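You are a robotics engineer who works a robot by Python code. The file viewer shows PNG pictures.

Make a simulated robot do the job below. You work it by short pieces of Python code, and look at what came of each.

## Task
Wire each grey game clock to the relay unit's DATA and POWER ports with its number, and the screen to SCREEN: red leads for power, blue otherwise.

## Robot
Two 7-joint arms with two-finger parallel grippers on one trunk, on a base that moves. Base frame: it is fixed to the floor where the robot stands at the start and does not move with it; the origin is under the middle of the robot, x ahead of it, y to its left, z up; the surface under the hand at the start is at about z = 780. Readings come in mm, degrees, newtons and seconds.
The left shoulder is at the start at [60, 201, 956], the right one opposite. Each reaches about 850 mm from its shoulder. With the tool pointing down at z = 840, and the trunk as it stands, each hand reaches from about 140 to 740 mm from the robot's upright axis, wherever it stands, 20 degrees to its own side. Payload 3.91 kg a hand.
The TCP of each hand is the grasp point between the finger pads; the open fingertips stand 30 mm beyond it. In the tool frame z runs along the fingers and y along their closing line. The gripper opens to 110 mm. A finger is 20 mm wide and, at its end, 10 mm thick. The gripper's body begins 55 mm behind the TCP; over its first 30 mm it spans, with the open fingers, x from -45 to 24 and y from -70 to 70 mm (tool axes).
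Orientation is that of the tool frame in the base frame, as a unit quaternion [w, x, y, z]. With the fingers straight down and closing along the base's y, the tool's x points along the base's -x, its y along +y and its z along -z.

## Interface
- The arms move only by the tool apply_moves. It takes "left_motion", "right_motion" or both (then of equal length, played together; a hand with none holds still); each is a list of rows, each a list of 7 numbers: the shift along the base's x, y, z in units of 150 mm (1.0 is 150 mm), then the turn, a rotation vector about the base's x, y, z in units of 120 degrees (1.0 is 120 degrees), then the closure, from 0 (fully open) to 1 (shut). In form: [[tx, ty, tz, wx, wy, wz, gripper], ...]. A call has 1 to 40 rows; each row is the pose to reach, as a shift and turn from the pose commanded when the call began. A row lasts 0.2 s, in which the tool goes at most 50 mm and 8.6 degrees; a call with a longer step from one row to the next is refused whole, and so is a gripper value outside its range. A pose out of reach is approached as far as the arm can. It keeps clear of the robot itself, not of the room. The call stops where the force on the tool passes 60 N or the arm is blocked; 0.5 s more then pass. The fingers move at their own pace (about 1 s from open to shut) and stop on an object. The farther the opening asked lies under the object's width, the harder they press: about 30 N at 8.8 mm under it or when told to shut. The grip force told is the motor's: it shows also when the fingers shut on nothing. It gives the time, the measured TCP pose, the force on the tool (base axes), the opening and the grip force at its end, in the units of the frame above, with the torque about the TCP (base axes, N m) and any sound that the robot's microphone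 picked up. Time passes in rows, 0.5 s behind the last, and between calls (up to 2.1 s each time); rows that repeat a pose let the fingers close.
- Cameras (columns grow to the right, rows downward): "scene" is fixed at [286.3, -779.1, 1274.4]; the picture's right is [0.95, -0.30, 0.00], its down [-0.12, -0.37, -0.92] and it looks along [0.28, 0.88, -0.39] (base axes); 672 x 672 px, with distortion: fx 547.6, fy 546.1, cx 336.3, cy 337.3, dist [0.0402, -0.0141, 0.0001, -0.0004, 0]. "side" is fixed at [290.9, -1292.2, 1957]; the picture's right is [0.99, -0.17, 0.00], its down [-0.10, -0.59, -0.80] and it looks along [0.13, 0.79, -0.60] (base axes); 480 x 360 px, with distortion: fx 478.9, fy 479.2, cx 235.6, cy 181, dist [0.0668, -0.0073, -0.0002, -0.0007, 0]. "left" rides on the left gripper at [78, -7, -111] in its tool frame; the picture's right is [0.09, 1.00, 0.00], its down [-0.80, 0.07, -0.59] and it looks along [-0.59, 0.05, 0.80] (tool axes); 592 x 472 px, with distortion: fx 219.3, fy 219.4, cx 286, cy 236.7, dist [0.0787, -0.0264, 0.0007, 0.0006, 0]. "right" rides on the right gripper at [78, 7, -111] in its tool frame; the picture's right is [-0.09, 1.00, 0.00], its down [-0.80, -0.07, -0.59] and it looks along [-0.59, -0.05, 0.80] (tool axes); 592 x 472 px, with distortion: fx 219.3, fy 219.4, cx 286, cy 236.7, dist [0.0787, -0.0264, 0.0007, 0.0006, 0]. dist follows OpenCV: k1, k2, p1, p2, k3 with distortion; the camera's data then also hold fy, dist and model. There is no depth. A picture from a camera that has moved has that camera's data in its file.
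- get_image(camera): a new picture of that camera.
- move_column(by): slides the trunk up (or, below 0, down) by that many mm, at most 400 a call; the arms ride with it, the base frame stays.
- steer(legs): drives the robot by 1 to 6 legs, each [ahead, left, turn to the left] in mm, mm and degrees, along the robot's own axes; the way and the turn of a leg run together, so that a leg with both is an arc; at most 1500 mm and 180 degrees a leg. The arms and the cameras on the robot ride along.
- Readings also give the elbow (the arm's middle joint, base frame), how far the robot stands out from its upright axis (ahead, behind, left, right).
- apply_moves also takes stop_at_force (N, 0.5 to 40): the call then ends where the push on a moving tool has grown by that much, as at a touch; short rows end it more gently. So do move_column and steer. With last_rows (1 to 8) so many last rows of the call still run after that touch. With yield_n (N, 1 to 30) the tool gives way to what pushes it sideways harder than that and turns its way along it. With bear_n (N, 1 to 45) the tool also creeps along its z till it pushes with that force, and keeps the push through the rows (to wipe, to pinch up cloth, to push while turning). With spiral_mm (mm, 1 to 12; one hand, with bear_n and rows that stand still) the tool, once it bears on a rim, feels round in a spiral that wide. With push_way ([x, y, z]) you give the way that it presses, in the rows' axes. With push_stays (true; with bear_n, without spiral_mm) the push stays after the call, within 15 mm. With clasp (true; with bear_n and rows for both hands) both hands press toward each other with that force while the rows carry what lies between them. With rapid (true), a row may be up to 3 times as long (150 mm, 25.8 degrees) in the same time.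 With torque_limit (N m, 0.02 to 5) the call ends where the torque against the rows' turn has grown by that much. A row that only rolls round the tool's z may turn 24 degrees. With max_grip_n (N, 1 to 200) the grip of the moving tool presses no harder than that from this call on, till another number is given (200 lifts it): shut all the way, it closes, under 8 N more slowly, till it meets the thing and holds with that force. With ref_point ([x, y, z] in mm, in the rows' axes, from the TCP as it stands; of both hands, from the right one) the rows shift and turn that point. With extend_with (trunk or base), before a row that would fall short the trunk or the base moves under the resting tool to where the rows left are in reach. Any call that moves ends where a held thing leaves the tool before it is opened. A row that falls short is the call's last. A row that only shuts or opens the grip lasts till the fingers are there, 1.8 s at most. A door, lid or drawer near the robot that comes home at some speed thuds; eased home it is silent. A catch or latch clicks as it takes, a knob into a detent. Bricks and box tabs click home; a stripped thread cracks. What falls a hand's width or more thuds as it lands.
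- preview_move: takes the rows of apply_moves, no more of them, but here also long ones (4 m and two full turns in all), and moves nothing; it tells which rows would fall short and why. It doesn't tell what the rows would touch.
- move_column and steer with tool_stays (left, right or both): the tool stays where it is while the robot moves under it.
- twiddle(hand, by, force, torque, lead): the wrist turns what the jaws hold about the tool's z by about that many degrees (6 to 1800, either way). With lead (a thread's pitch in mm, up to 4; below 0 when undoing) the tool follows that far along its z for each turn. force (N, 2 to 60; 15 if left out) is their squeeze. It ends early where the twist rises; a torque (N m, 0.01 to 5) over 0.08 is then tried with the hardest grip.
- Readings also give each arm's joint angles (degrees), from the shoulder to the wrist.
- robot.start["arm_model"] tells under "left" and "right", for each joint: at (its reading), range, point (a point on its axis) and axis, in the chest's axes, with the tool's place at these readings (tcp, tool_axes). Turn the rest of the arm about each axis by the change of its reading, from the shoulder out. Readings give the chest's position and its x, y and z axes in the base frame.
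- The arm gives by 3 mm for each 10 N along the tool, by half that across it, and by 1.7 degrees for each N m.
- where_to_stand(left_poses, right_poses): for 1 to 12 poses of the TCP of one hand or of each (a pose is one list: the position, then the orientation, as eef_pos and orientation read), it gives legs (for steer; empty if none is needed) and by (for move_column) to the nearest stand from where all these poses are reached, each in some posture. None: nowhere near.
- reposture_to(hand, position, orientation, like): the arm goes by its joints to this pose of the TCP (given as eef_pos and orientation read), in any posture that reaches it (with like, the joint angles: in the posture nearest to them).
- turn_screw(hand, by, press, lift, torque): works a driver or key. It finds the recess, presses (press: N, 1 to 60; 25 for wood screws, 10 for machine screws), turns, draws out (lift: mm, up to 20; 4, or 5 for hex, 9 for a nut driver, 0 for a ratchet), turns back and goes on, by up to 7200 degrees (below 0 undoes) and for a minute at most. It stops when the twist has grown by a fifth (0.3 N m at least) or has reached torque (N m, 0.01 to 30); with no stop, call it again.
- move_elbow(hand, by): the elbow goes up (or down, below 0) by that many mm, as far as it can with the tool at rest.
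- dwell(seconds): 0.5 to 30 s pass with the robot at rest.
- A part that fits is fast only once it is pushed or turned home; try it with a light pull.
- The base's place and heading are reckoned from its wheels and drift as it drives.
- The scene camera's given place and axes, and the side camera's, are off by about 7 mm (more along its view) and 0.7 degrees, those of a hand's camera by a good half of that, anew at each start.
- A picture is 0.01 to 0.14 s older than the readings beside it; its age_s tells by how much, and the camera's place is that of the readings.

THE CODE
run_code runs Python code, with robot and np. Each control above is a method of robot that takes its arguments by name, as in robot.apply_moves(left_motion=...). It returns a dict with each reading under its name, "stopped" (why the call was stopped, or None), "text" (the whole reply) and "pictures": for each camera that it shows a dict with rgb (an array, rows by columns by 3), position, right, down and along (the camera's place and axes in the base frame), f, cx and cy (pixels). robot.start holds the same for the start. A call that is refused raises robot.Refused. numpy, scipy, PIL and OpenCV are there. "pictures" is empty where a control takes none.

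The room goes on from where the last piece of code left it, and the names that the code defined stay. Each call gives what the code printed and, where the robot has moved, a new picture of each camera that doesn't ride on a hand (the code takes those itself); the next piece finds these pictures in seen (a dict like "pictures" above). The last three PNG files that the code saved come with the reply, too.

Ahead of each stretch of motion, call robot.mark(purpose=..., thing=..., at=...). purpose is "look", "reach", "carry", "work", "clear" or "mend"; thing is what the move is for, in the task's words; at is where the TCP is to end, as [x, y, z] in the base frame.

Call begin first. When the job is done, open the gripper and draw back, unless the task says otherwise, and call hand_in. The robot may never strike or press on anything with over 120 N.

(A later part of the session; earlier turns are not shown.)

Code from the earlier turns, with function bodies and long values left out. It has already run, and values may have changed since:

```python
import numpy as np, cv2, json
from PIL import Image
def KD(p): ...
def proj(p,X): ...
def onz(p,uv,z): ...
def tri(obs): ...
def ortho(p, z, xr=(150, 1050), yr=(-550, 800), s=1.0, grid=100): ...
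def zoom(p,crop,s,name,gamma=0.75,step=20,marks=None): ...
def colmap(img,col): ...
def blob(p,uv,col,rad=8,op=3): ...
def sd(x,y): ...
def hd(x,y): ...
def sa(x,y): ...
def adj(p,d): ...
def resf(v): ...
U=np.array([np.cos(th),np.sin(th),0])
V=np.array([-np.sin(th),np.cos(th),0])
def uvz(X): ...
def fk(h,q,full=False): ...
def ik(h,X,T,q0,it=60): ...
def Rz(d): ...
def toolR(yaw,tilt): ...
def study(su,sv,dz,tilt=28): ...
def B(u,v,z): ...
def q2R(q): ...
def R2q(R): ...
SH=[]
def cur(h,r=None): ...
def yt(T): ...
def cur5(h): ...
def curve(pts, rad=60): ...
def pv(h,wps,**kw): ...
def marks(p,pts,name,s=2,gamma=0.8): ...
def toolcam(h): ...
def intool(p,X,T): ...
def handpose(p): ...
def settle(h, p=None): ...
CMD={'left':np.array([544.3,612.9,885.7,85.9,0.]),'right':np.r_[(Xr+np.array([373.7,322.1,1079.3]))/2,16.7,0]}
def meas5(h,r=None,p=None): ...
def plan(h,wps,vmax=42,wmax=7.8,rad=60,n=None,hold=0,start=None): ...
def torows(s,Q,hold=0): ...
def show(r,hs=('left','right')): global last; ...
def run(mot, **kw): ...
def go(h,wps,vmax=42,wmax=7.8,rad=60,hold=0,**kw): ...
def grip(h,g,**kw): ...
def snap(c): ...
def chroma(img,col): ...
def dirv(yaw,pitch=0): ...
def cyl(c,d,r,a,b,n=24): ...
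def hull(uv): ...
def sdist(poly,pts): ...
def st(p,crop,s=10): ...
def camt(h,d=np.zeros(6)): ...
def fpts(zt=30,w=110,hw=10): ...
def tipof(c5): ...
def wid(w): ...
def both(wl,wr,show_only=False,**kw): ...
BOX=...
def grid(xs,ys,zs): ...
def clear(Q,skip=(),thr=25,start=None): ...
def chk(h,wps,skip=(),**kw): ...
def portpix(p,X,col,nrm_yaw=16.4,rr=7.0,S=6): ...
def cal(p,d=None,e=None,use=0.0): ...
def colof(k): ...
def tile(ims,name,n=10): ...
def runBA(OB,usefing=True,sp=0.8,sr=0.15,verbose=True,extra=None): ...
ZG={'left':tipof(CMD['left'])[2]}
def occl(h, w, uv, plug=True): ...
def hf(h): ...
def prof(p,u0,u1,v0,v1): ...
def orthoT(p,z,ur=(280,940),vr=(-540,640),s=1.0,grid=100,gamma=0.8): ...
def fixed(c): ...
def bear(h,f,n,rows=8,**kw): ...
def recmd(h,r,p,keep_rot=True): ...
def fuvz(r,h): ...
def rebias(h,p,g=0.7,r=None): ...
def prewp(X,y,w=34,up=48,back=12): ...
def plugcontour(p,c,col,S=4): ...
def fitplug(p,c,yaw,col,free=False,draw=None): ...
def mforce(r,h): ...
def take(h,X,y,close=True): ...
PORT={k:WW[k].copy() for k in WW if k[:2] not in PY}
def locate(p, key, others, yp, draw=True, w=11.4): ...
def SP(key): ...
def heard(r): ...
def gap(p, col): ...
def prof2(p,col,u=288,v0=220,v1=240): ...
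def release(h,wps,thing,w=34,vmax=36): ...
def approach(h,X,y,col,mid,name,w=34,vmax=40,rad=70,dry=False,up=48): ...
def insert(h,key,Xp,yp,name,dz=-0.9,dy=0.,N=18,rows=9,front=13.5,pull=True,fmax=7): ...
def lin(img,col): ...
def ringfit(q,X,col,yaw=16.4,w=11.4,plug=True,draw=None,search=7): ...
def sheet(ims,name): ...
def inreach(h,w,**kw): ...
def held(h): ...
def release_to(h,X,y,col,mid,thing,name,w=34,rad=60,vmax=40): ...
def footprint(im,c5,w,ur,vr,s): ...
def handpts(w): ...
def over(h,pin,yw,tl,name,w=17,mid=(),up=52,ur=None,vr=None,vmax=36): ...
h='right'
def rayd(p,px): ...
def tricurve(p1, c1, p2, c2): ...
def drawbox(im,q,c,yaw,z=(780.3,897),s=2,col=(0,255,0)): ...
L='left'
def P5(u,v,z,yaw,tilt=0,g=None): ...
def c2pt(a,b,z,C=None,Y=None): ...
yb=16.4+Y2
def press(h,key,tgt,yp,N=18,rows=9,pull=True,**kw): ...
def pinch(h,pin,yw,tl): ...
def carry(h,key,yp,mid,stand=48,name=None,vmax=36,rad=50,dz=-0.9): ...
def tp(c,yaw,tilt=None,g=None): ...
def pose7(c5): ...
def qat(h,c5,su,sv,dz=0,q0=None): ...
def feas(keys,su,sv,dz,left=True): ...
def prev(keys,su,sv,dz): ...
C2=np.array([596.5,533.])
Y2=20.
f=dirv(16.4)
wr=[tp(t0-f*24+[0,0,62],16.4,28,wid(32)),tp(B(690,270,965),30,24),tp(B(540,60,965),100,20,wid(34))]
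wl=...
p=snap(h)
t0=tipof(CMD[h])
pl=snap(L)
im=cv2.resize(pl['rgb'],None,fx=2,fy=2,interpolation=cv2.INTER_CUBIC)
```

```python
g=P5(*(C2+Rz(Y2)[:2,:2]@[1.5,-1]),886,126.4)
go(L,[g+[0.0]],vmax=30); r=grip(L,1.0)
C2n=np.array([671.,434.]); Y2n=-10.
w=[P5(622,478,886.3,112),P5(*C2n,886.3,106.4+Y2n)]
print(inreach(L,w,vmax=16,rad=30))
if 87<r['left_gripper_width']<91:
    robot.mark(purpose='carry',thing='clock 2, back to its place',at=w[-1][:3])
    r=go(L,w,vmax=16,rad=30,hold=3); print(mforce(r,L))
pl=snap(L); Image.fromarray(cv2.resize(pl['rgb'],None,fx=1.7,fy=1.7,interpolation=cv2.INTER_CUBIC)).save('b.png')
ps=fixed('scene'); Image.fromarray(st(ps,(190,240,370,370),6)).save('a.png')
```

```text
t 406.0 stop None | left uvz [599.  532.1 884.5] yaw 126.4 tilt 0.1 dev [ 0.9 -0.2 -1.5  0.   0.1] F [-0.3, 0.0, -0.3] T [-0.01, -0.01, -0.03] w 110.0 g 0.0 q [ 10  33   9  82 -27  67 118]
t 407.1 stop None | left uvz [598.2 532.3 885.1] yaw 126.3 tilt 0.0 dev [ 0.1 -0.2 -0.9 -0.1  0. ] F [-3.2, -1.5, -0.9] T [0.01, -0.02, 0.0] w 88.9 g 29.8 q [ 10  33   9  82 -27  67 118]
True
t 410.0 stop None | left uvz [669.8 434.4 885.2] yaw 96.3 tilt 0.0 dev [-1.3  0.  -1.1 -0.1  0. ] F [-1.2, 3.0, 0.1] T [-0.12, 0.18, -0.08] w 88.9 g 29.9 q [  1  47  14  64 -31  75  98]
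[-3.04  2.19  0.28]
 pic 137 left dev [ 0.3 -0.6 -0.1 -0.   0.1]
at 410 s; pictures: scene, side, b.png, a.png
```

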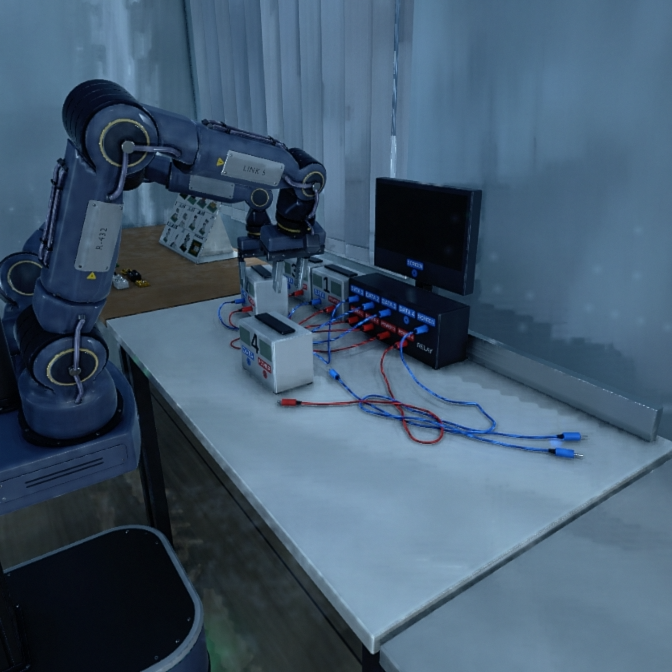

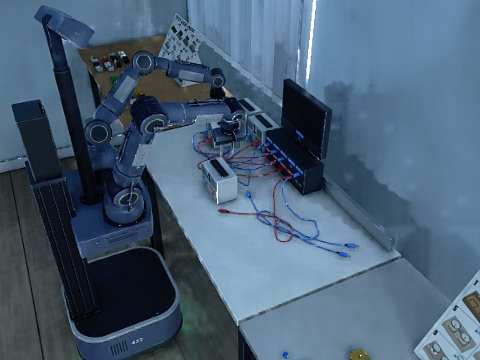

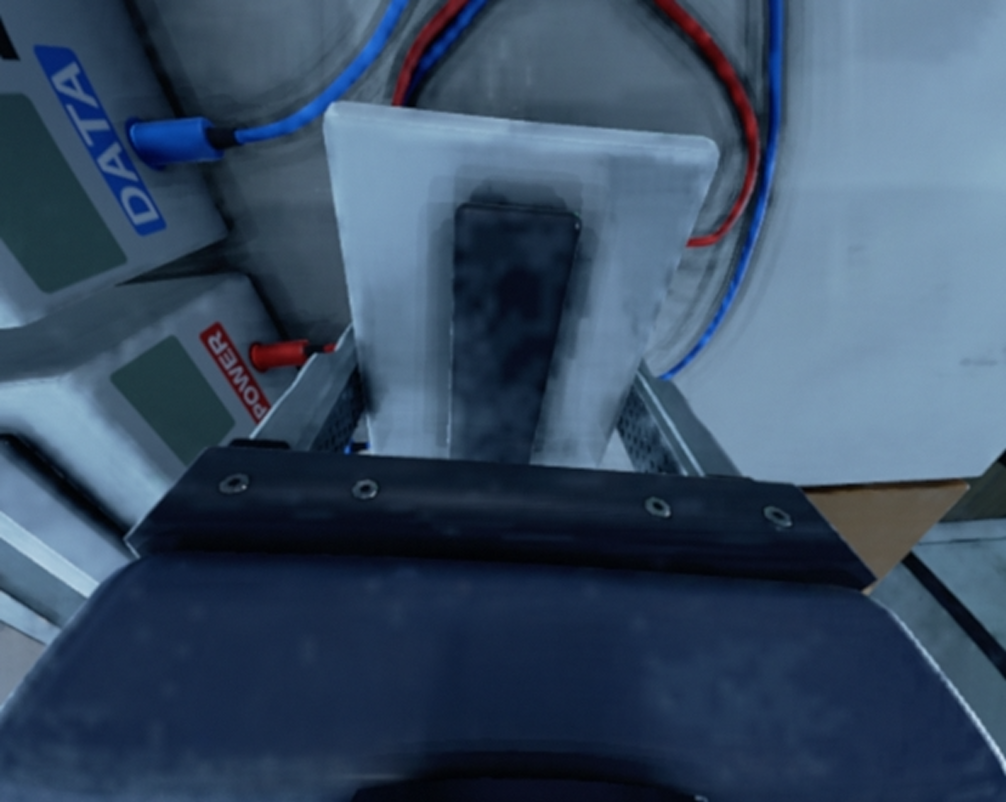

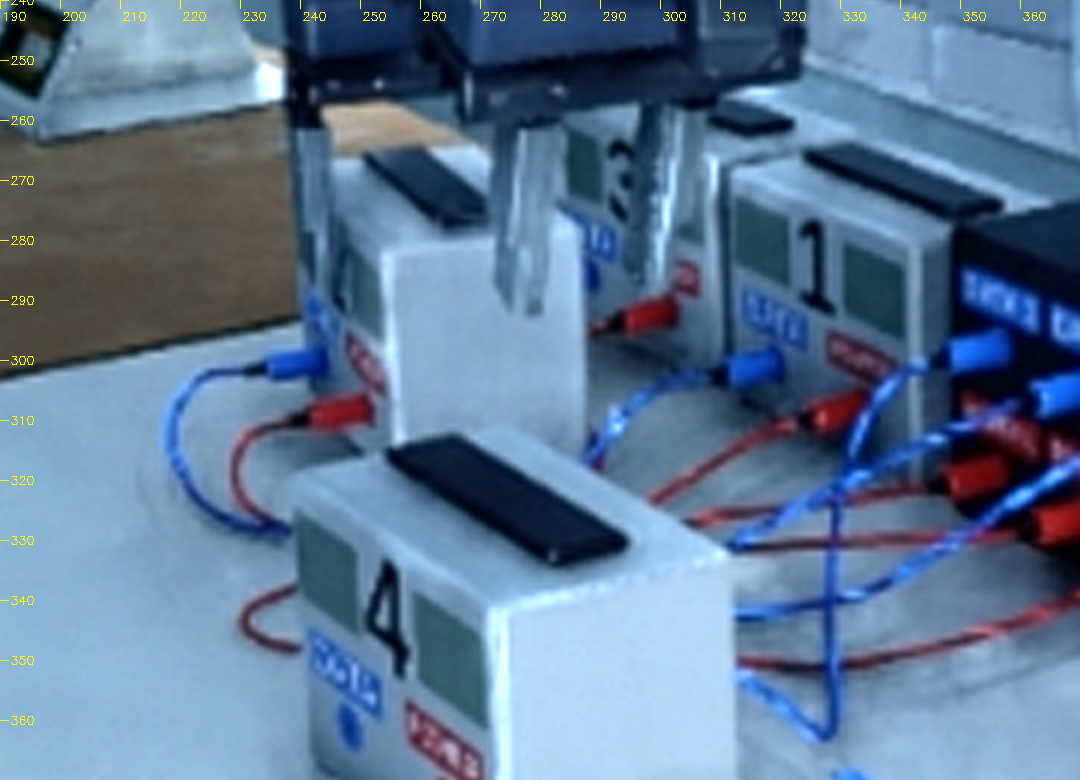

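```python
C2=np.array([670.,434.]); Y2=-10.; BOX['c2']=[C2[0],C2[1],45,74,780,906,Y2]
w=[P5(*C2,958,96.4,0,0.0),P5(630,340,975,56,0,0.0),P5(586,238,972,16.4,0,0.0)]
print(chk(L,w,rad=25,vmax=36),inreach(L,w,rad=25,vmax=36))
robot.mark(purpose='clear',thing='clock 2',at=w[-1][:3])
grip(L,0.0); go(L,w,rad=25,vmax=36)
pl=snap(L); Image.fromarray(cv2.resize(pl['rgb'],None,fx=2,fy=2,interpolation=cv2.INTER_CUBIC)).save('b.png')
ps=fixed('scene'); sheet([st(ps,(210,240,330,340),5),st(dict(rgb=robot.start['pictures']['scene']['rgb']),(210,240,330,340),5)],'a.png')
print(last['robot x, y, heading'])
```

```text
left 14 rows clear: {('finger', 'c2'): (-41.2, 0)}
{('finger', 'c2'): (-41.2, 0)} True
t 411.0 stop None | left uvz [670.1 434.  885.6] yaw 96.3 tilt -0.1 dev [-0.9 -0.3 -0.7 -0.1 -0.1] F [0.2, 0.4, -0.1] T [-0.01, -0.03, -0.02] w 109.7 g 0.0 q [  1  47  14  64 -31  75  98]
t 414.8 stop None | left uvz [585.7 237.6 969.8] yaw 16.6 tilt 0.0 dev [-0.2 -0.5 -2.2  0.2  0. ] F [-0.5, -0.6, 1.3] T [0.03, 0.03, 0.0] w 109.7 g 0.0 q [-14  47  32  68 -38  86  48]
 pic 138 left dev [-1.1  0.5  0.1  0.2  0.2]
[-1.3, 253.4, 16.8]
at 415 s; pictures: scene, side, b.png, a.png
```

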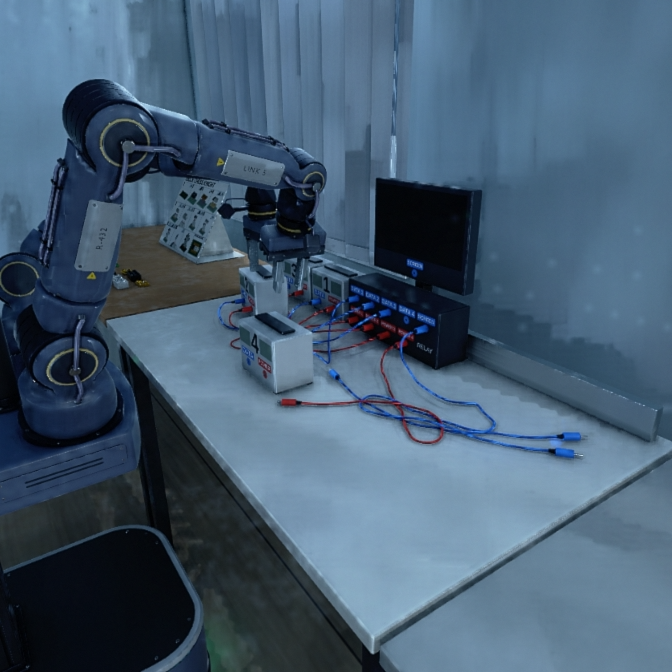

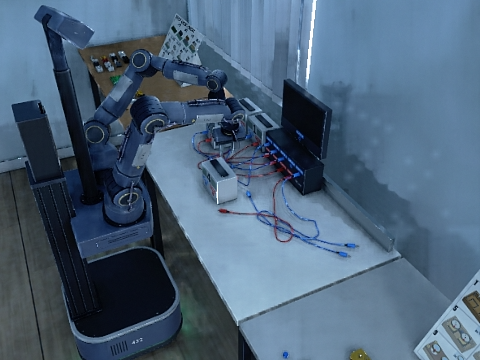

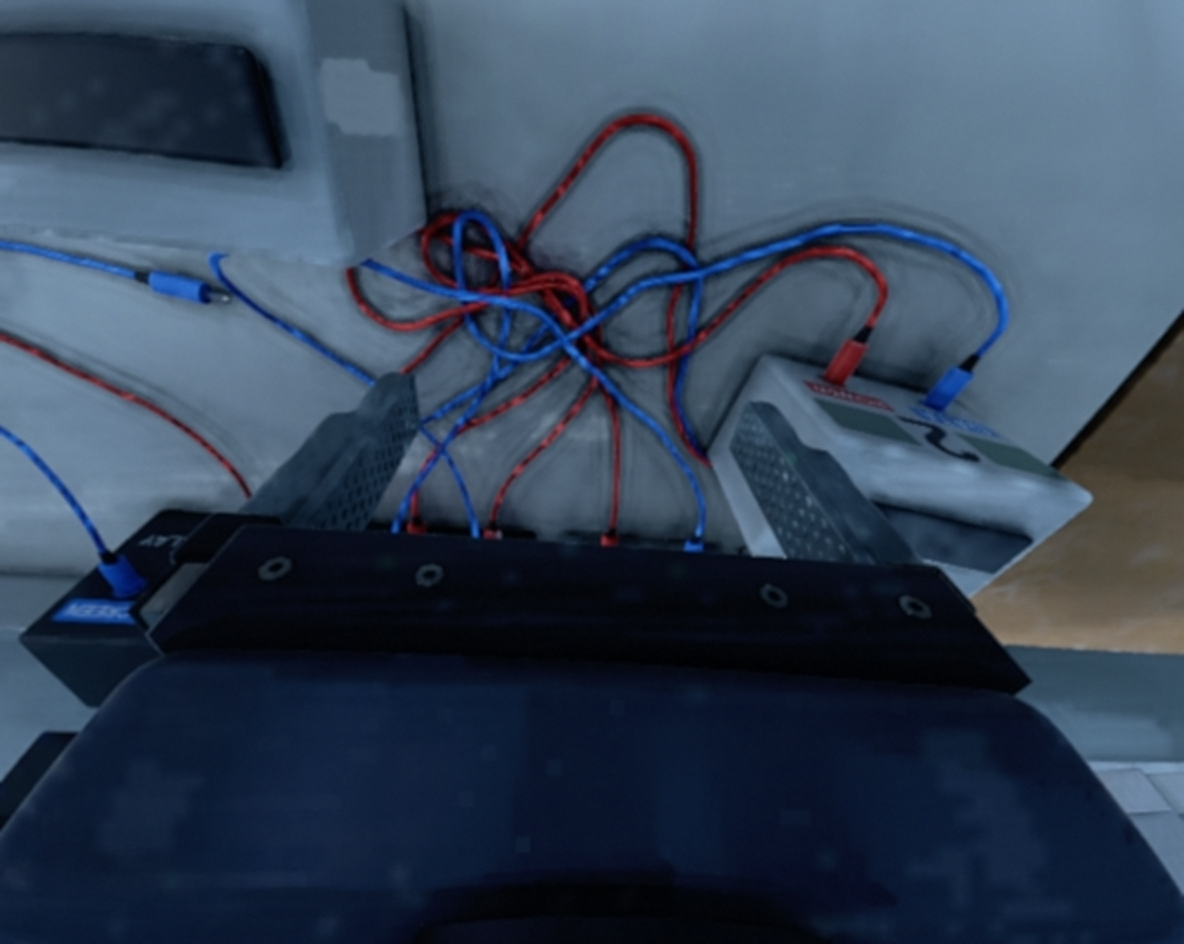

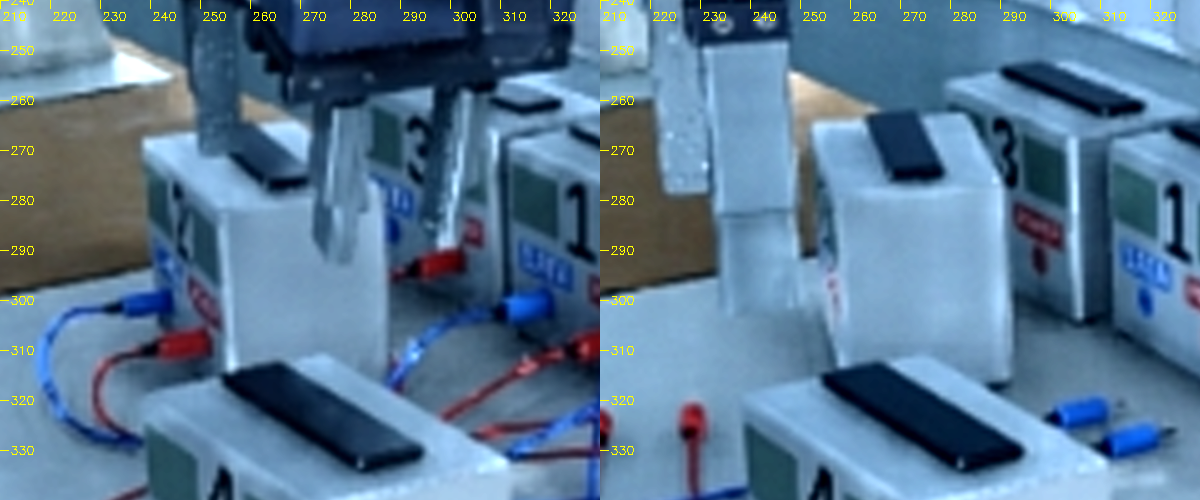

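```python
robot.mark(purpose='reach',thing='red lead for clock 4',at=tp(B(478,-48,785),156)[:3])
r=robot.steer(legs=[[0,-163,0]]); show(r,('left','right')); print(r['stopped'],r['robot x, y, heading'],uvz(np.r_[r['robot x, y, heading'][:2],0]))
pl=snap(L); pr=snap(h)
for k,pp in((L,pl),(h,pr)): CMD[k]=(meas5(k,r)+meas5(k,p=pp))/2; pp['cmd']=CMD[k].copy()
print(CMD)
Image.fromarray(cv2.resize(pl['rgb'],None,fx=2,fy=2,interpolation=cv2.INTER_CUBIC)).save('a.png')
Image.fromarray(cv2.resize(pr['rgb'],None,fx=2,fy=2,interpolation=cv2.INTER_CUBIC)).save('b.png')
ps=fixed('scene'); Image.fromarray(orthoT(ps,784,(420,850),(-480,80),2.1,grid=20)).save('c.png')
```

```text
t 416.6 stop None | left uvz [586.   72.8 970.1] yaw 16.6 tilt 0.0 dev [  46.6 -158.5   -1.9    0.2    0. ] F [-0.6, -0.1, 0.9] T [0.03, 0.03, 0.0] w 109.7 g 0.1 q [-14  47  32  68 -38  86  48]
t 416.6 stop None | right uvz [ 540.4 -114.2  993.3] yaw 100.2 tilt 20.0 dev [  47.8 -156.9    0.1    0.2    0. ] F [-0.9, -0.4, 0.2] T [-0.02, 0.0, 0.01] w 33.4 g 0.1 q [ -2  16   2  90  -1  71 -80]
None [48.7, 96.4, 16.8] [73.94 78.73  0.  ]
 pic 139 left dev [  46.6 -156.5   -0.5    0.2    0.3]
 pic 140 right dev [  48.  -156.5    0.5    0.1    0. ]
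{'left': array([541.59, 236.29, 970.82,  16.56,   0.17]), 'right': array([550.76,  43.21, 993.47, 100.13,  20.04])}
at 417 s; pictures: scene, side, a.png, b.png, c.png
```

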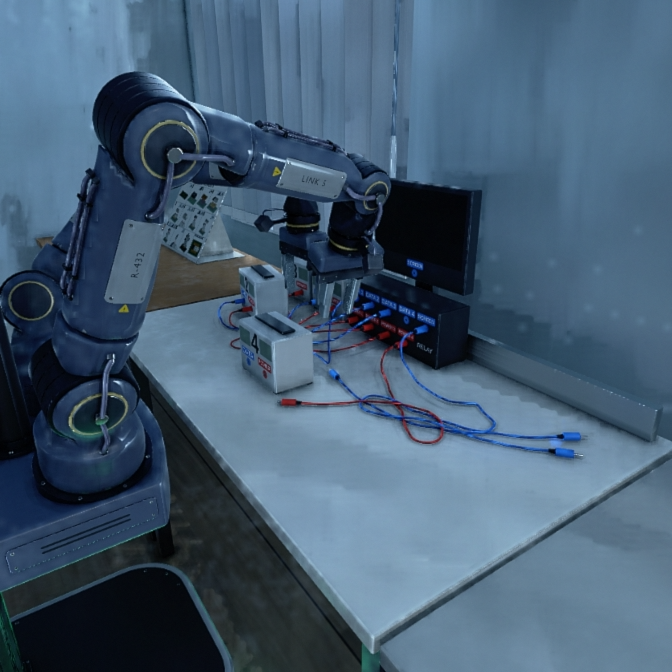

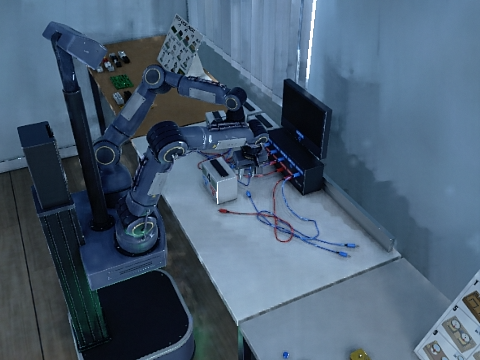

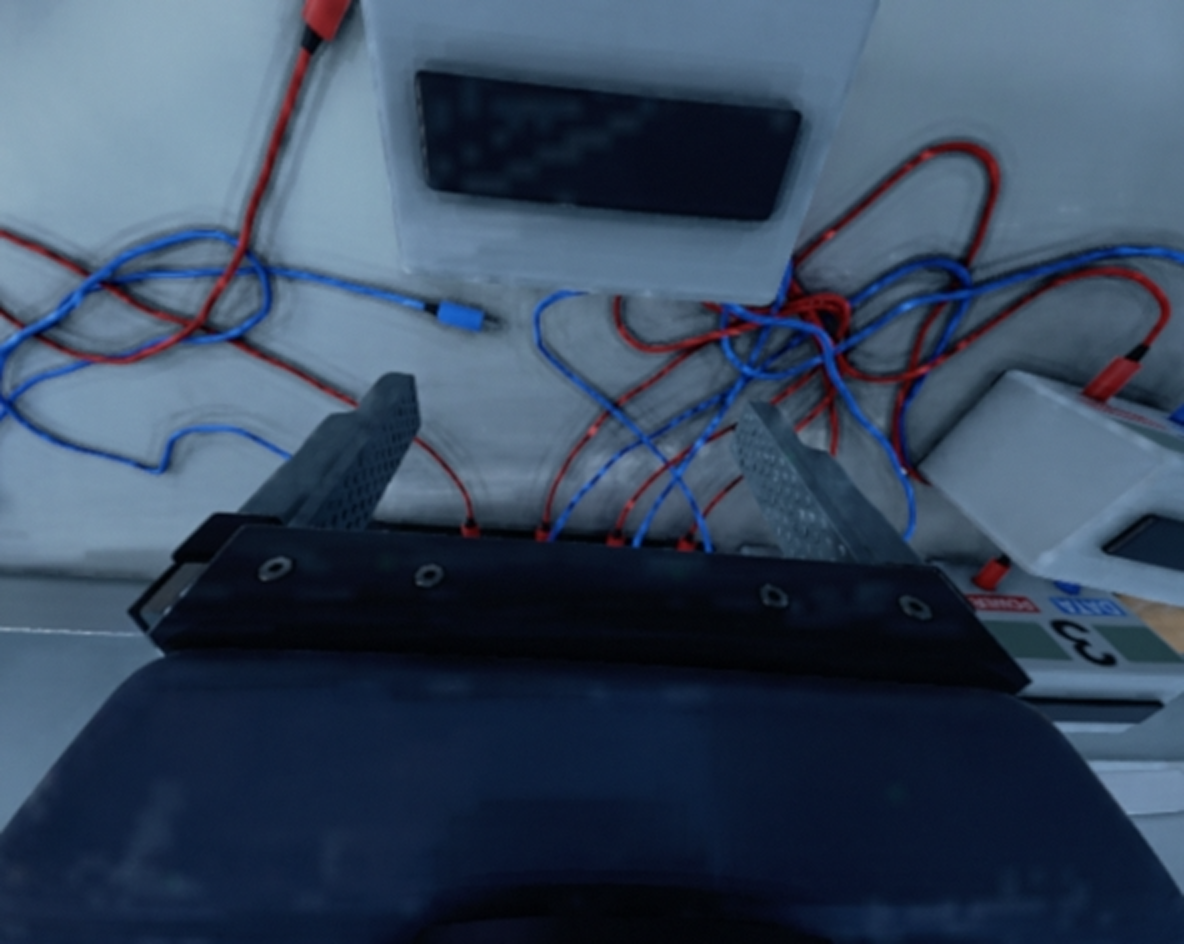

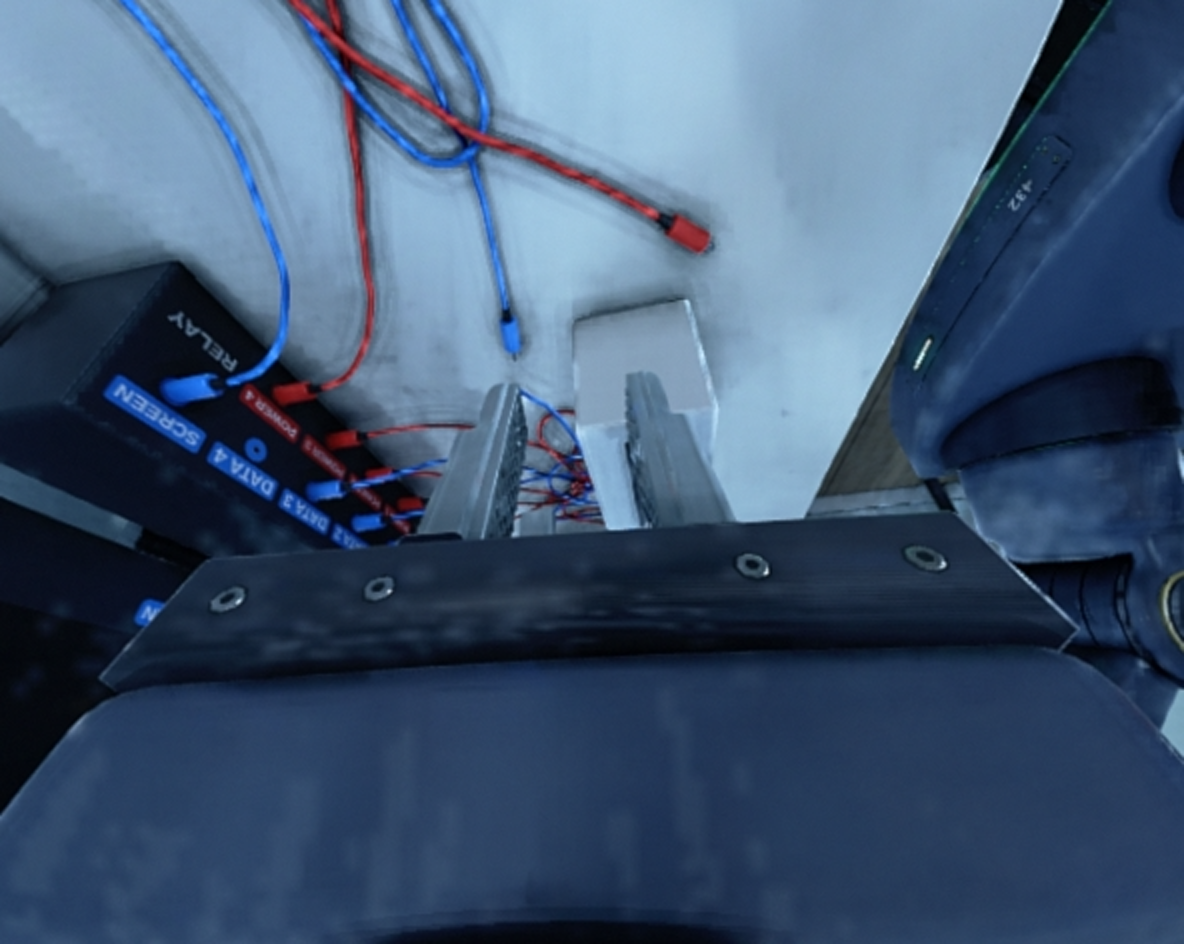

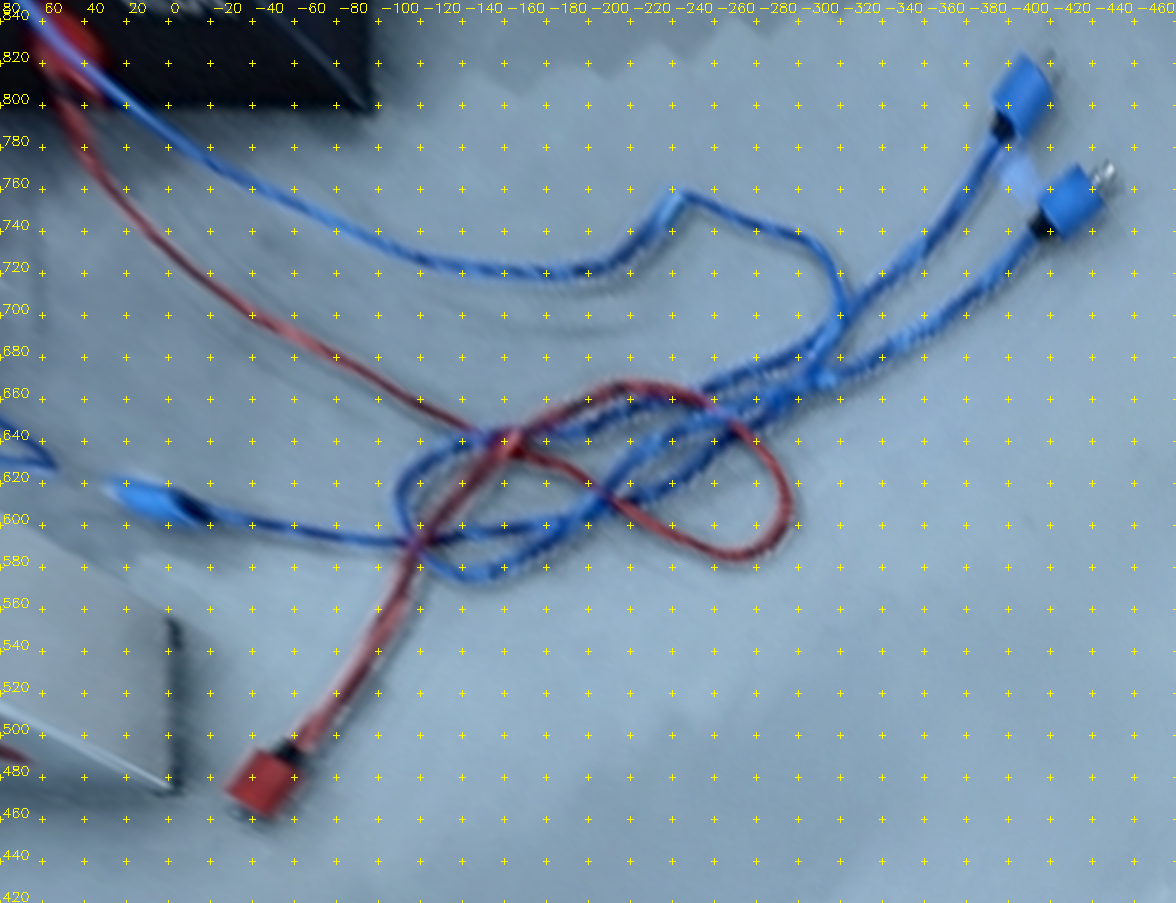

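```python
q=cal(pr,use=1); D=[]; a=ringfit(q,PORT['D4'],'b',yaw=16.7,w=33,draw=D); print(a, proj(q,PORT['D4']), uvz(onz(q,a[0],863.83)) if a else None, uvz(PORT['D4']))
o=fitplug(q,B(477,-45,786.6),163,'r',draw=D); print(uvz(o[0]),o[1:]); X,y=o[0],o[1]
o2=fitplug(q,B(608,3,786.6),95,'b',draw=D); print('BD2 right',uvz(o2[0]),o2[1:])
for k in(138,139):
    o2=fitplug(cal(SH[k],use=1),B(608,3,786.6),95,'b',draw=D); print('BD2 left',k,uvz(o2[0]),o2[1:])
sheet(D,'a.png')
ql=cal(pl,use=1); q0=cal(SH[138],use=1)
for z in(888,892,896): print(z,[uvz(onz(ql,np.array(x)/2,z)).round(1) for x in[(403,272),(778,304)]],uvz(onz(q0,np.array([352,264.])/2,z)).round(1))
for t in(28,33):
  for yy in(136,141,146,151):
    print(t,yy,end=' '); clear([np.array(tp(X,yy,t,wid(36)))],thr=30)
```

```text
(array([127.51, 224.32]), np.float64(1.0187301578324126), 68, 0.05035910724223673) [126.25 223.17] [795.11   2.95 863.83] [794.67   0.21 863.84]
[474.54 -48.01 786.6 ] (np.float64(157.39286657526142), np.float64(0.31392337392496833), 0.17128203897019134)
BD2 right [606.39   0.23 786.6 ] (np.float64(96.89997824308185), np.float64(0.7014054057232607), 0.29802491554324756)
BD2 left 138 [606.53  -2.42 786.6 ] (np.float64(99.04073312201568), np.float64(0.5105020144890421), 0.4018166862249165)
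BD2 left 139 [607.04   0.32 786.6 ] (np.float64(98.73100556242174), np.float64(0.7708875494593901), 0.4128842816586876)
888 [array([559.5,   1.9, 888. ]), array([558. , 153.2, 888. ])] [558.3 146.7 888. ]
892 [array([558.5,   3.2, 892. ]), array([557. , 151.3, 892. ])] [557.3 148.4 892. ]
896 [array([557.5,   4.6, 896. ]), array([556. , 149.4, 896. ])] [556.4 150.1 896. ]
28 136  clear: {('finger', 'table'): (1.4, 0), ('finger', 'c4'): (25.5, 0), ('body', 'c4'): (12.6, 0)}
28 141  clear: {('finger', 'table'): (1.4, 0), ('finger', 'c4'): (23.8, 0), ('body', 'c4'): (7.4, 0)}
28 146  clear: {('finger', 'table'): (1.4, 0), ('finger', 'c4'): (22.4, 0), ('body', 'c4'): (2.5, 0)}
28 151  clear: {('finger', 'table'): (1.4, 0), ('finger', 'c4'): (21.1, 0), ('body', 'c4'): (-2.0, 0)}
33 136  clear: {('finger', 'table'): (0.7, 0), ('finger', 'c4'): (25.9, 0), ('body', 'c4'): (19.9, 0)}
33 141  clear: {('finger', 'table'): (0.7, 0), ('finger', 'c4'): (24.2, 0), ('body', 'c4'): (14.3, 0)}
33 146  clear: {('finger', 'table'): (0.7, 0), ('finger', 'c4'): (22.7, 0), ('body', 'c4'): (9.0, 0)}
33 151  clear: {('finger', 'table'): (0.7, 0), ('finger', 'c4'): (21.4, 0), ('body', 'c4'): (3.9, 0)}
at 417 s; pictures: a.png
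```

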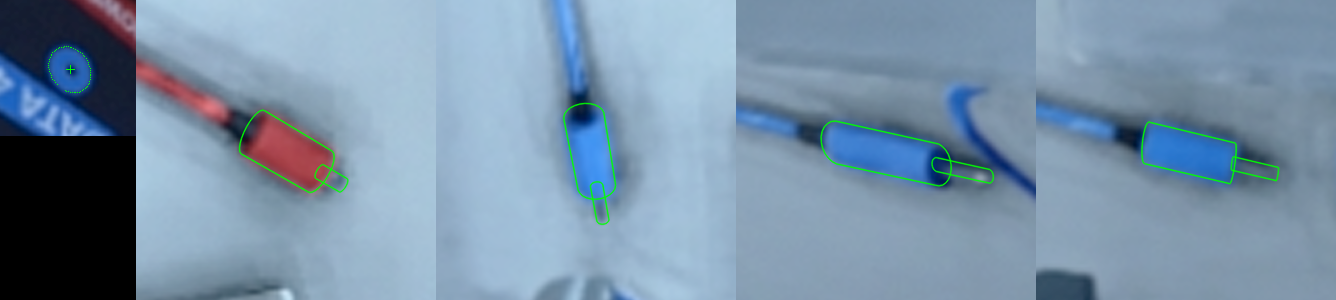

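```python
dv=2.7*V+0.4*U
for k in PORT: PORT[k]=PORT[k]+dv
for k in BOX: BOX[k][0]+=0.4; BOX[k][1]+=2.7
ZG[h]=785.0
w=[tp(B(500,-80,890),132,26,wid(36))]
X,y=approach(h,X,143,'r',w,'red lead for clock 4',w=36,rad=40,vmax=34)
p=SH[-1]; D=[]; o=fitplug(cal(p,use=1),X,157,'r',draw=D); print(uvz(o[0]),o[1:]); X,y=o[0],o[1]
sheet(D+[cv2.resize(p['rgb'],None,fx=1.5,fy=1.5,interpolation=cv2.INTER_CUBIC)],'a.png')
print(chk(h,[tp(X+[0,0,22],143),tp(X,143)],vmax=16,rad=10),inreach(h,[tp(X+[0,0,22],143),tp(X,143)],vmax=16,rad=10))
```

```text
right 8 rows clear: {}
  every row is in reach
t 418.5 stop None | right uvz [490.2 -67.8 861.9] yaw 143.1 tilt 28.4 dev [-0.2  1.2  0.8  0.1  0.4] F [0.4, 0.6, -0.6] T [-0.04, -0.04, 0.01] w 35.5 g 0.0 q [   6   31    9  100    0   66 -121]
 pic 141 right dev [ 2.5  3.1 -0.   0.   0.3]
  plug [474.71 -49.91 786.6 ] [159.02   0.06   0.24] shift [-1.6  1.   0. ]
[474.72 -49.92 786.6 ] (np.float64(159.03860921495524), np.float64(0.06333224422642575), 0.23170179806264385)
right 5 rows clear: {('body', 'c4'): (10.0, 3), ('finger', 'table'): (1.4, 4)}
{('body', 'c4'): (10.0, 3), ('finger', 'table'): (1.4, 4)} True
at 419 s; pictures: scene, side, a.png
```

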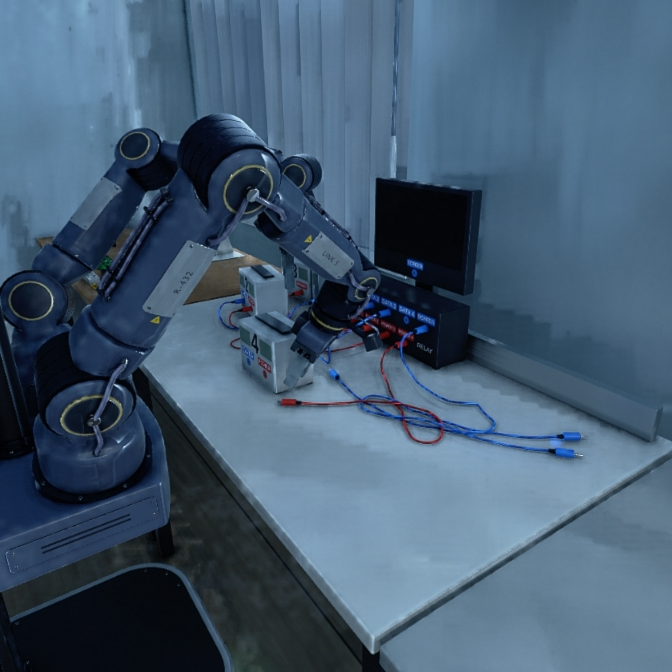

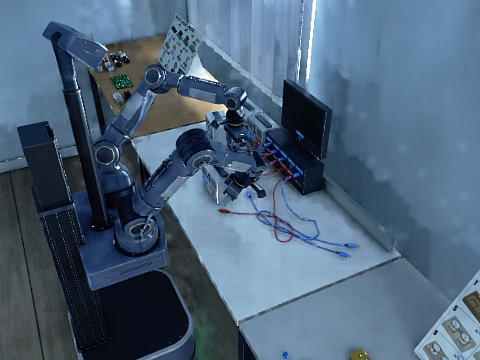

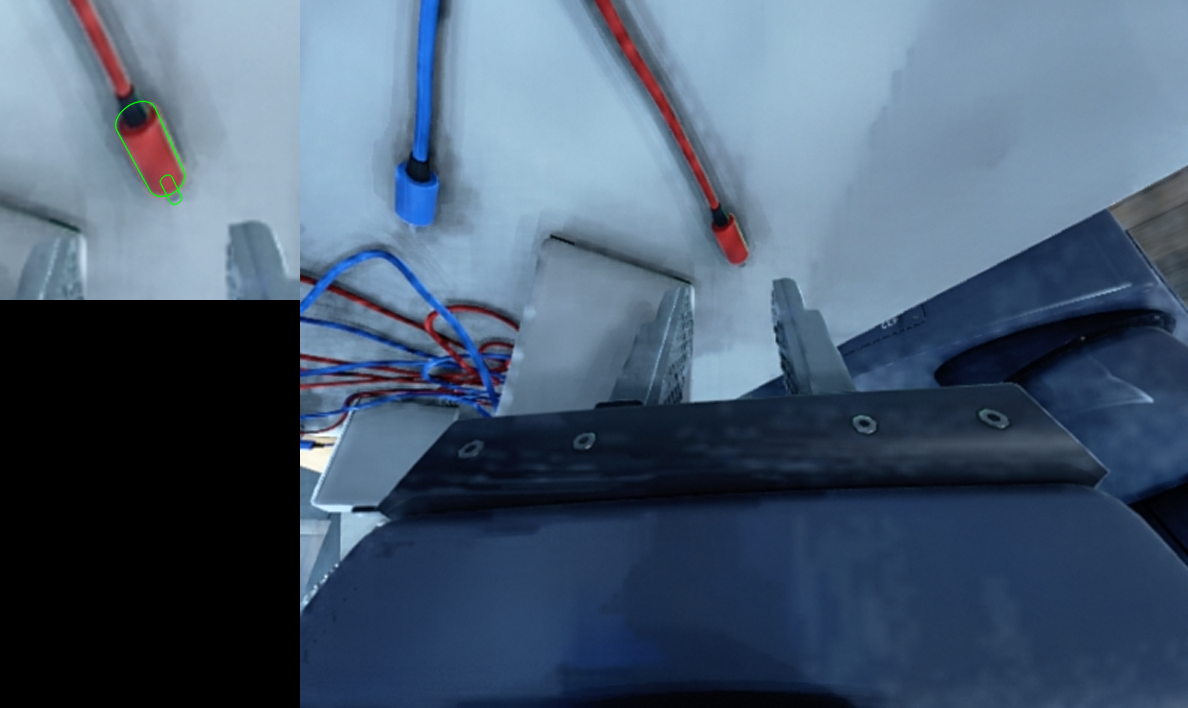

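```python
p=take(h,X,145); print(held(h)); sheet([st(p,(260,170,320,240),8),st(SH[123],(260,170,320,240),8)],'a.png')
t0=tipof(CMD[h]); pre=PORT['c4P']-dirv(16.4)*48+[0,0,-0.9]
wr=[tp(t0+[0,0,26]-U*12-V*8,138),tp(B(432,-62,822),90),tp(B(420,-20,820),40),tp(pre,16.4)]
wl=[P5(584,76,900,16.4,0,wid(86)),P5(578,76,862,16.4,0),P5(571,76,858,16.4,0)]
print(chk(h,wr,rad=35,vmax=30),chk(L,wl,rad=15,vmax=30)); both(wl,wr,show_only=True,rad=30,vmax=30)
```

```text
t 420.2 stop None | right uvz [484.2 -60.3 811.2] yaw 145.1 tilt 28.0 dev [ 0.5  0.8  0.6  0.1 -0. ] F [1.0, 1.3, 3.5] T [0.0, 0.02, -0.01] w 35.3 g 0.1 q [   7   36    9  103   -2   58 -122]
  Fz 2.79
t 421.4 stop None | right uvz [484.1 -60.4 811.1] yaw 144.9 tilt 28.0 dev [ 0.5  0.6 -0.4 -0.1 -0. ] F [-0.5, -1.3, 1.7] T [-0.06, 0.0, 0.01] w 11.6 g 30.6 q [   7   36    9  103   -2   58 -122]
  tip z 784.9892857142858
 pic 142 right dev [ 1.9  0.4  0.  -0.2 -0. ]
True
right 18 rows clear: {('finger', 'table'): (4.4, 0), ('body', 'c4'): (10.7, 0)}
left 6 rows clear: {('finger', 'c4'): (0.6, 5), ('body', 'c4'): (7.0, 5)}
{('finger', 'table'): (4.4, 0), ('body', 'c4'): (10.7, 0)} {('finger', 'c4'): (0.6, 5), ('body', 'c4'): (7.0, 5)}
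18 every row is in reach
at 421 s; pictures: scene, side, a.png
```

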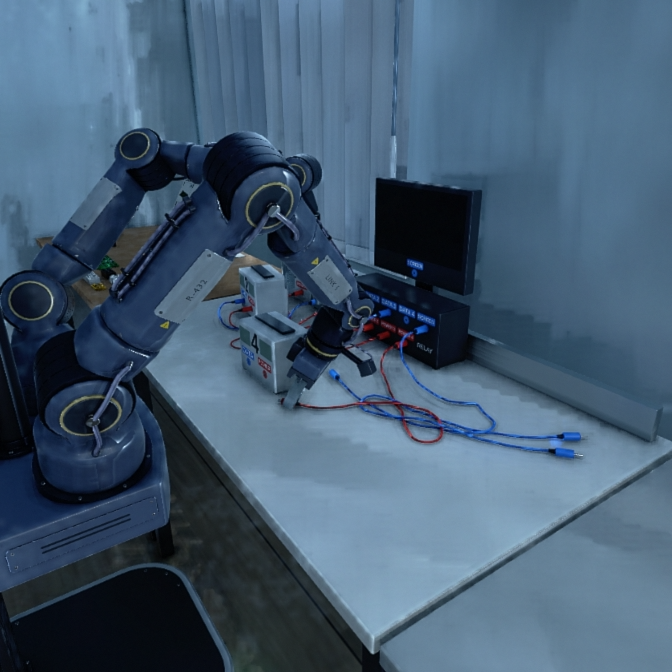

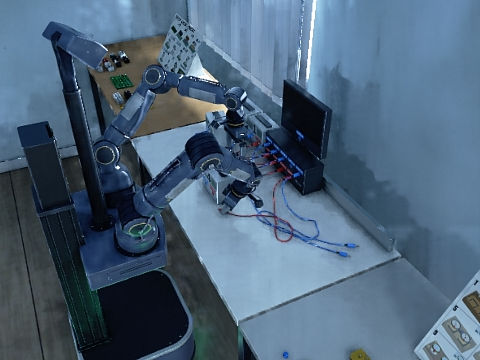

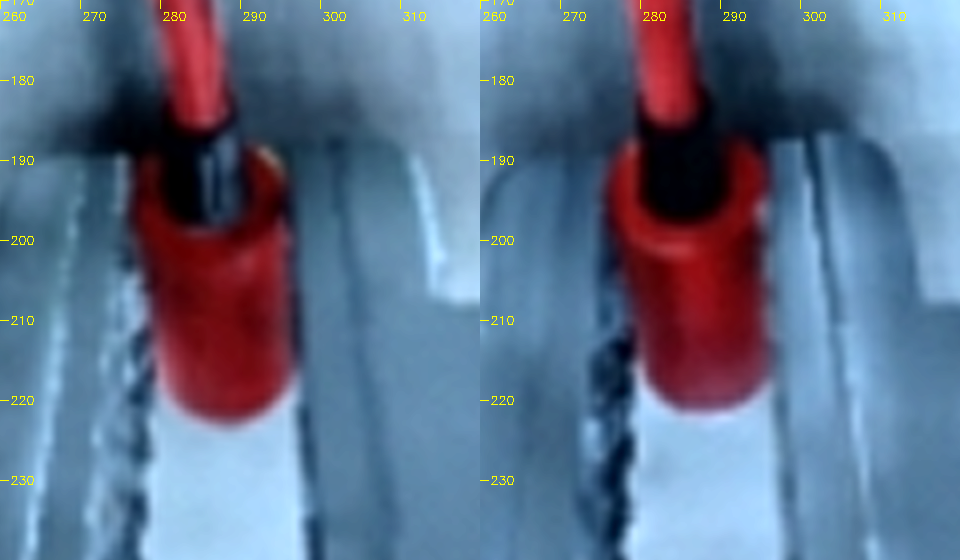

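```python
robot.mark(purpose='carry',thing='red lead for clock 4',at=tp(PORT['c4P']-dirv(16.4)*13,16.4)[:3])
r=both(wl,wr,rad=30,vmax=30); p=snap(h)
Xp,yp=locate(p,'c4P',['c4D'],16.4)
pl=snap(L); sheet([cv2.resize(p['rgb'],None,fx=1.2,fy=1.2,interpolation=cv2.INTER_CUBIC),pl['rgb']],'b.png')
ps=fixed('scene'); Image.fromarray(st(ps,(220,320,500,470),4.2)).save('c.png')
```

```text
t 425.7 stop None | left uvz [572.8  77.5 858.8] yaw 16.3 tilt 0.2 dev [ 1.3  2.   0.8 -0.1  0.2] F [5.3, 1.1, 3.1] T [0.18, 0.01, -0.31] w 86.0 g 0.1 q [-10  51  29  82 -43  70  53]
t 425.7 stop None | right uvz [409.7  41.5 834. ] yaw 16.5 tilt 28.3 dev [-0.5  1.7 -1.   0.1  0.3] F [0.2, -0.1, -0.9] T [0.02, -0.02, 0.01] w 11.5 g 30.8 q [-92  44 -56 135  12   9  31]
 pic 143 right dev [ 0.1  2.1  0.2 -0.   0.3]
   c4P [287.33 233.88] 1.02 37 0.09
   c4D [372.81 227.18] 1.03 72 0.08
  port [470.79  36.57 809.3 ] yaw 17.2 +- [1.23 0.62 0.55 0.81] res [-0.  -0.1  0.   0.  -0.1  0.3] rel to tip [46.98 -3.2   0.76]
 pic 144 left dev [ 1.7  2.7  2.3 -0.3  0.4]
at 426 s; pictures: scene, side, a.png, b.png, c.png
```

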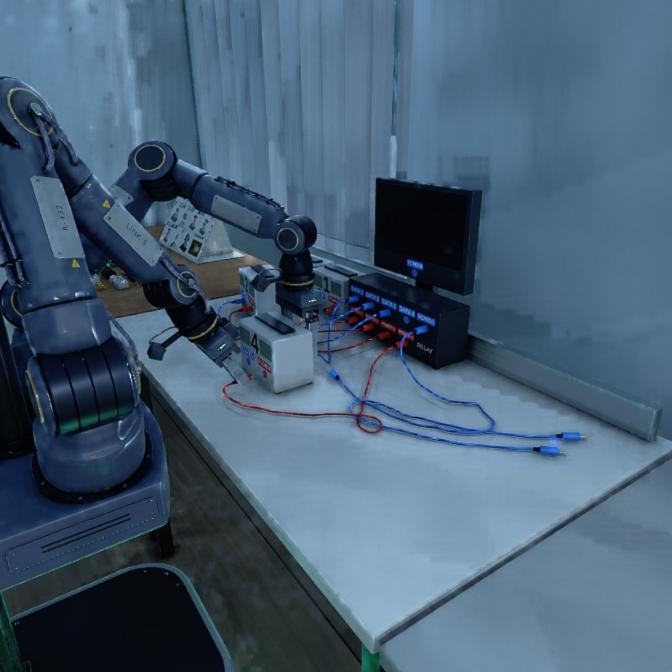

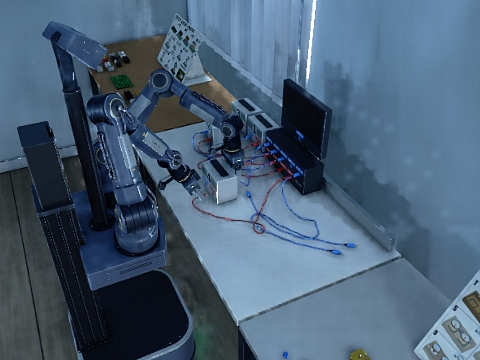

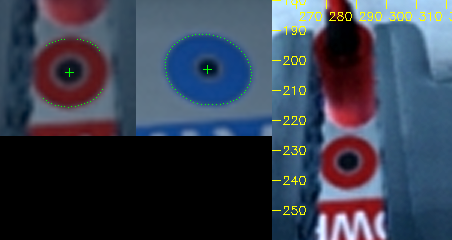

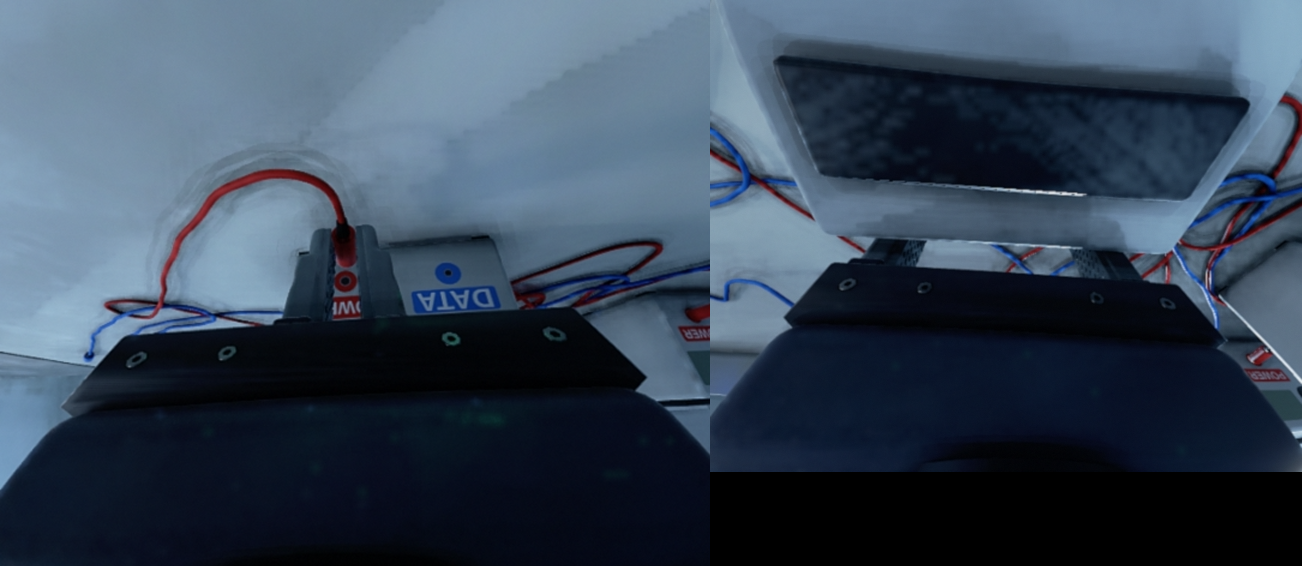

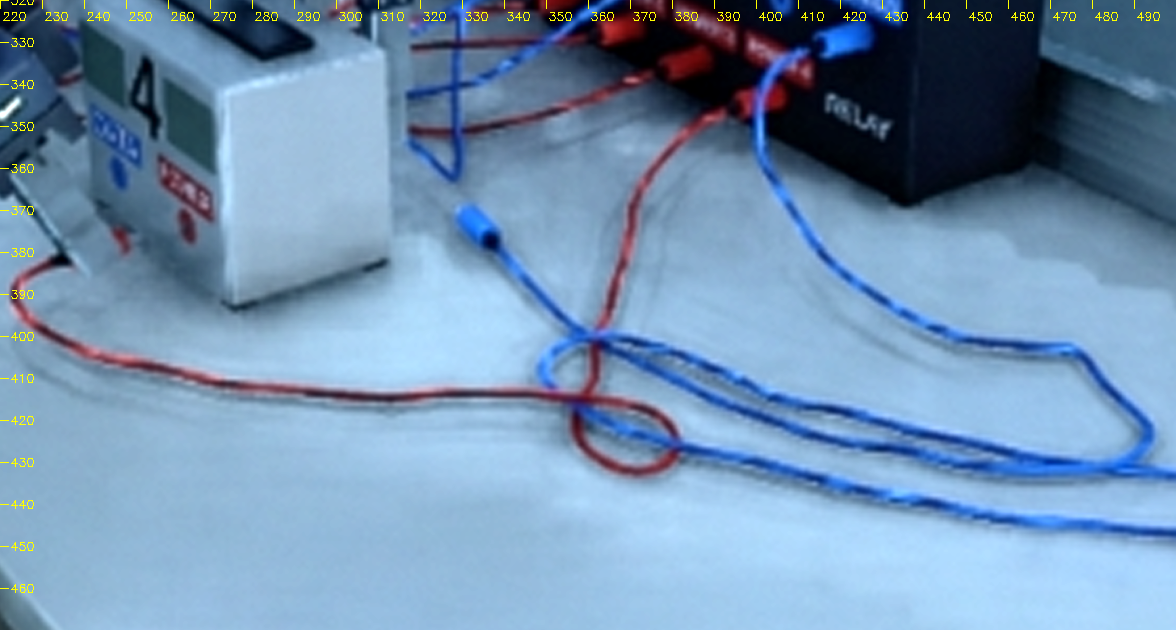

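```python
print(inreach(h,[tp(Xp-dirv(17)*8,17)],vmax=8))
PULL=8
ok=insert(h,'c4P',Xp,16.9,'red lead into clock 4 POWER',dz=-0.9,dy=0.3,front=13.5); print(ok, last['left_wrist_force'])
ps=fixed('scene'); Image.fromarray(orthoT(ps,784,(400,850),(-480,80),2.1,grid=20)).save('c.png')
```

```text
True
t 427.3 stop None | right uvz [436.5  38.4 834.7] yaw 17.2 tilt 27.7 dev [-1.7  1.4 -0.2  0.3 -0.3] F [-6.8, -1.2, 0.8] T [-0.09, 0.14, 0.02] w 11.5 g 30.1 q [-86  44 -55 132  10  10  28]
  lead-in force [-5.6  0.3  0.5]
t 429.3 stop None | right uvz [444.8  37.2 835.2] yaw 17.0 tilt 27.3 dev [ 6.6  2.6  0.3  0.1 -0.7] F [-13.5, -6.8, 2.9] T [-0.16, 0.26, 0.06] w 11.5 g 30.3 q [-83  44 -54 130  10  11  27]
  # heard: snap
 pic 145 right dev [ 5.5  1.8  0.4 -0.  -0.9]
  heard ['heard: snap'] F [-14.9  -2.6   2.9] tip to first port place -13.0
t 431.0 stop None | right uvz [437.2  38.  834.2] yaw 17.0 tilt 28.2 dev [ 0.6  1.7 -0.7  0.1  0.2] F [1.4, 0.1, -1.0] T [-0.03, 0.03, 0.0] w 11.5 g 29.8 q [-86  44 -55 132  10   9  28]
  pull [ 1.8 -0.8 -1.7] []
 pic 146 right dev [ 1.1  2.4 -1.3  0.  -0. ]
True [0.7, -0.5, 0.5]
at 431 s; pictures: scene, side, b.png, c.png
```

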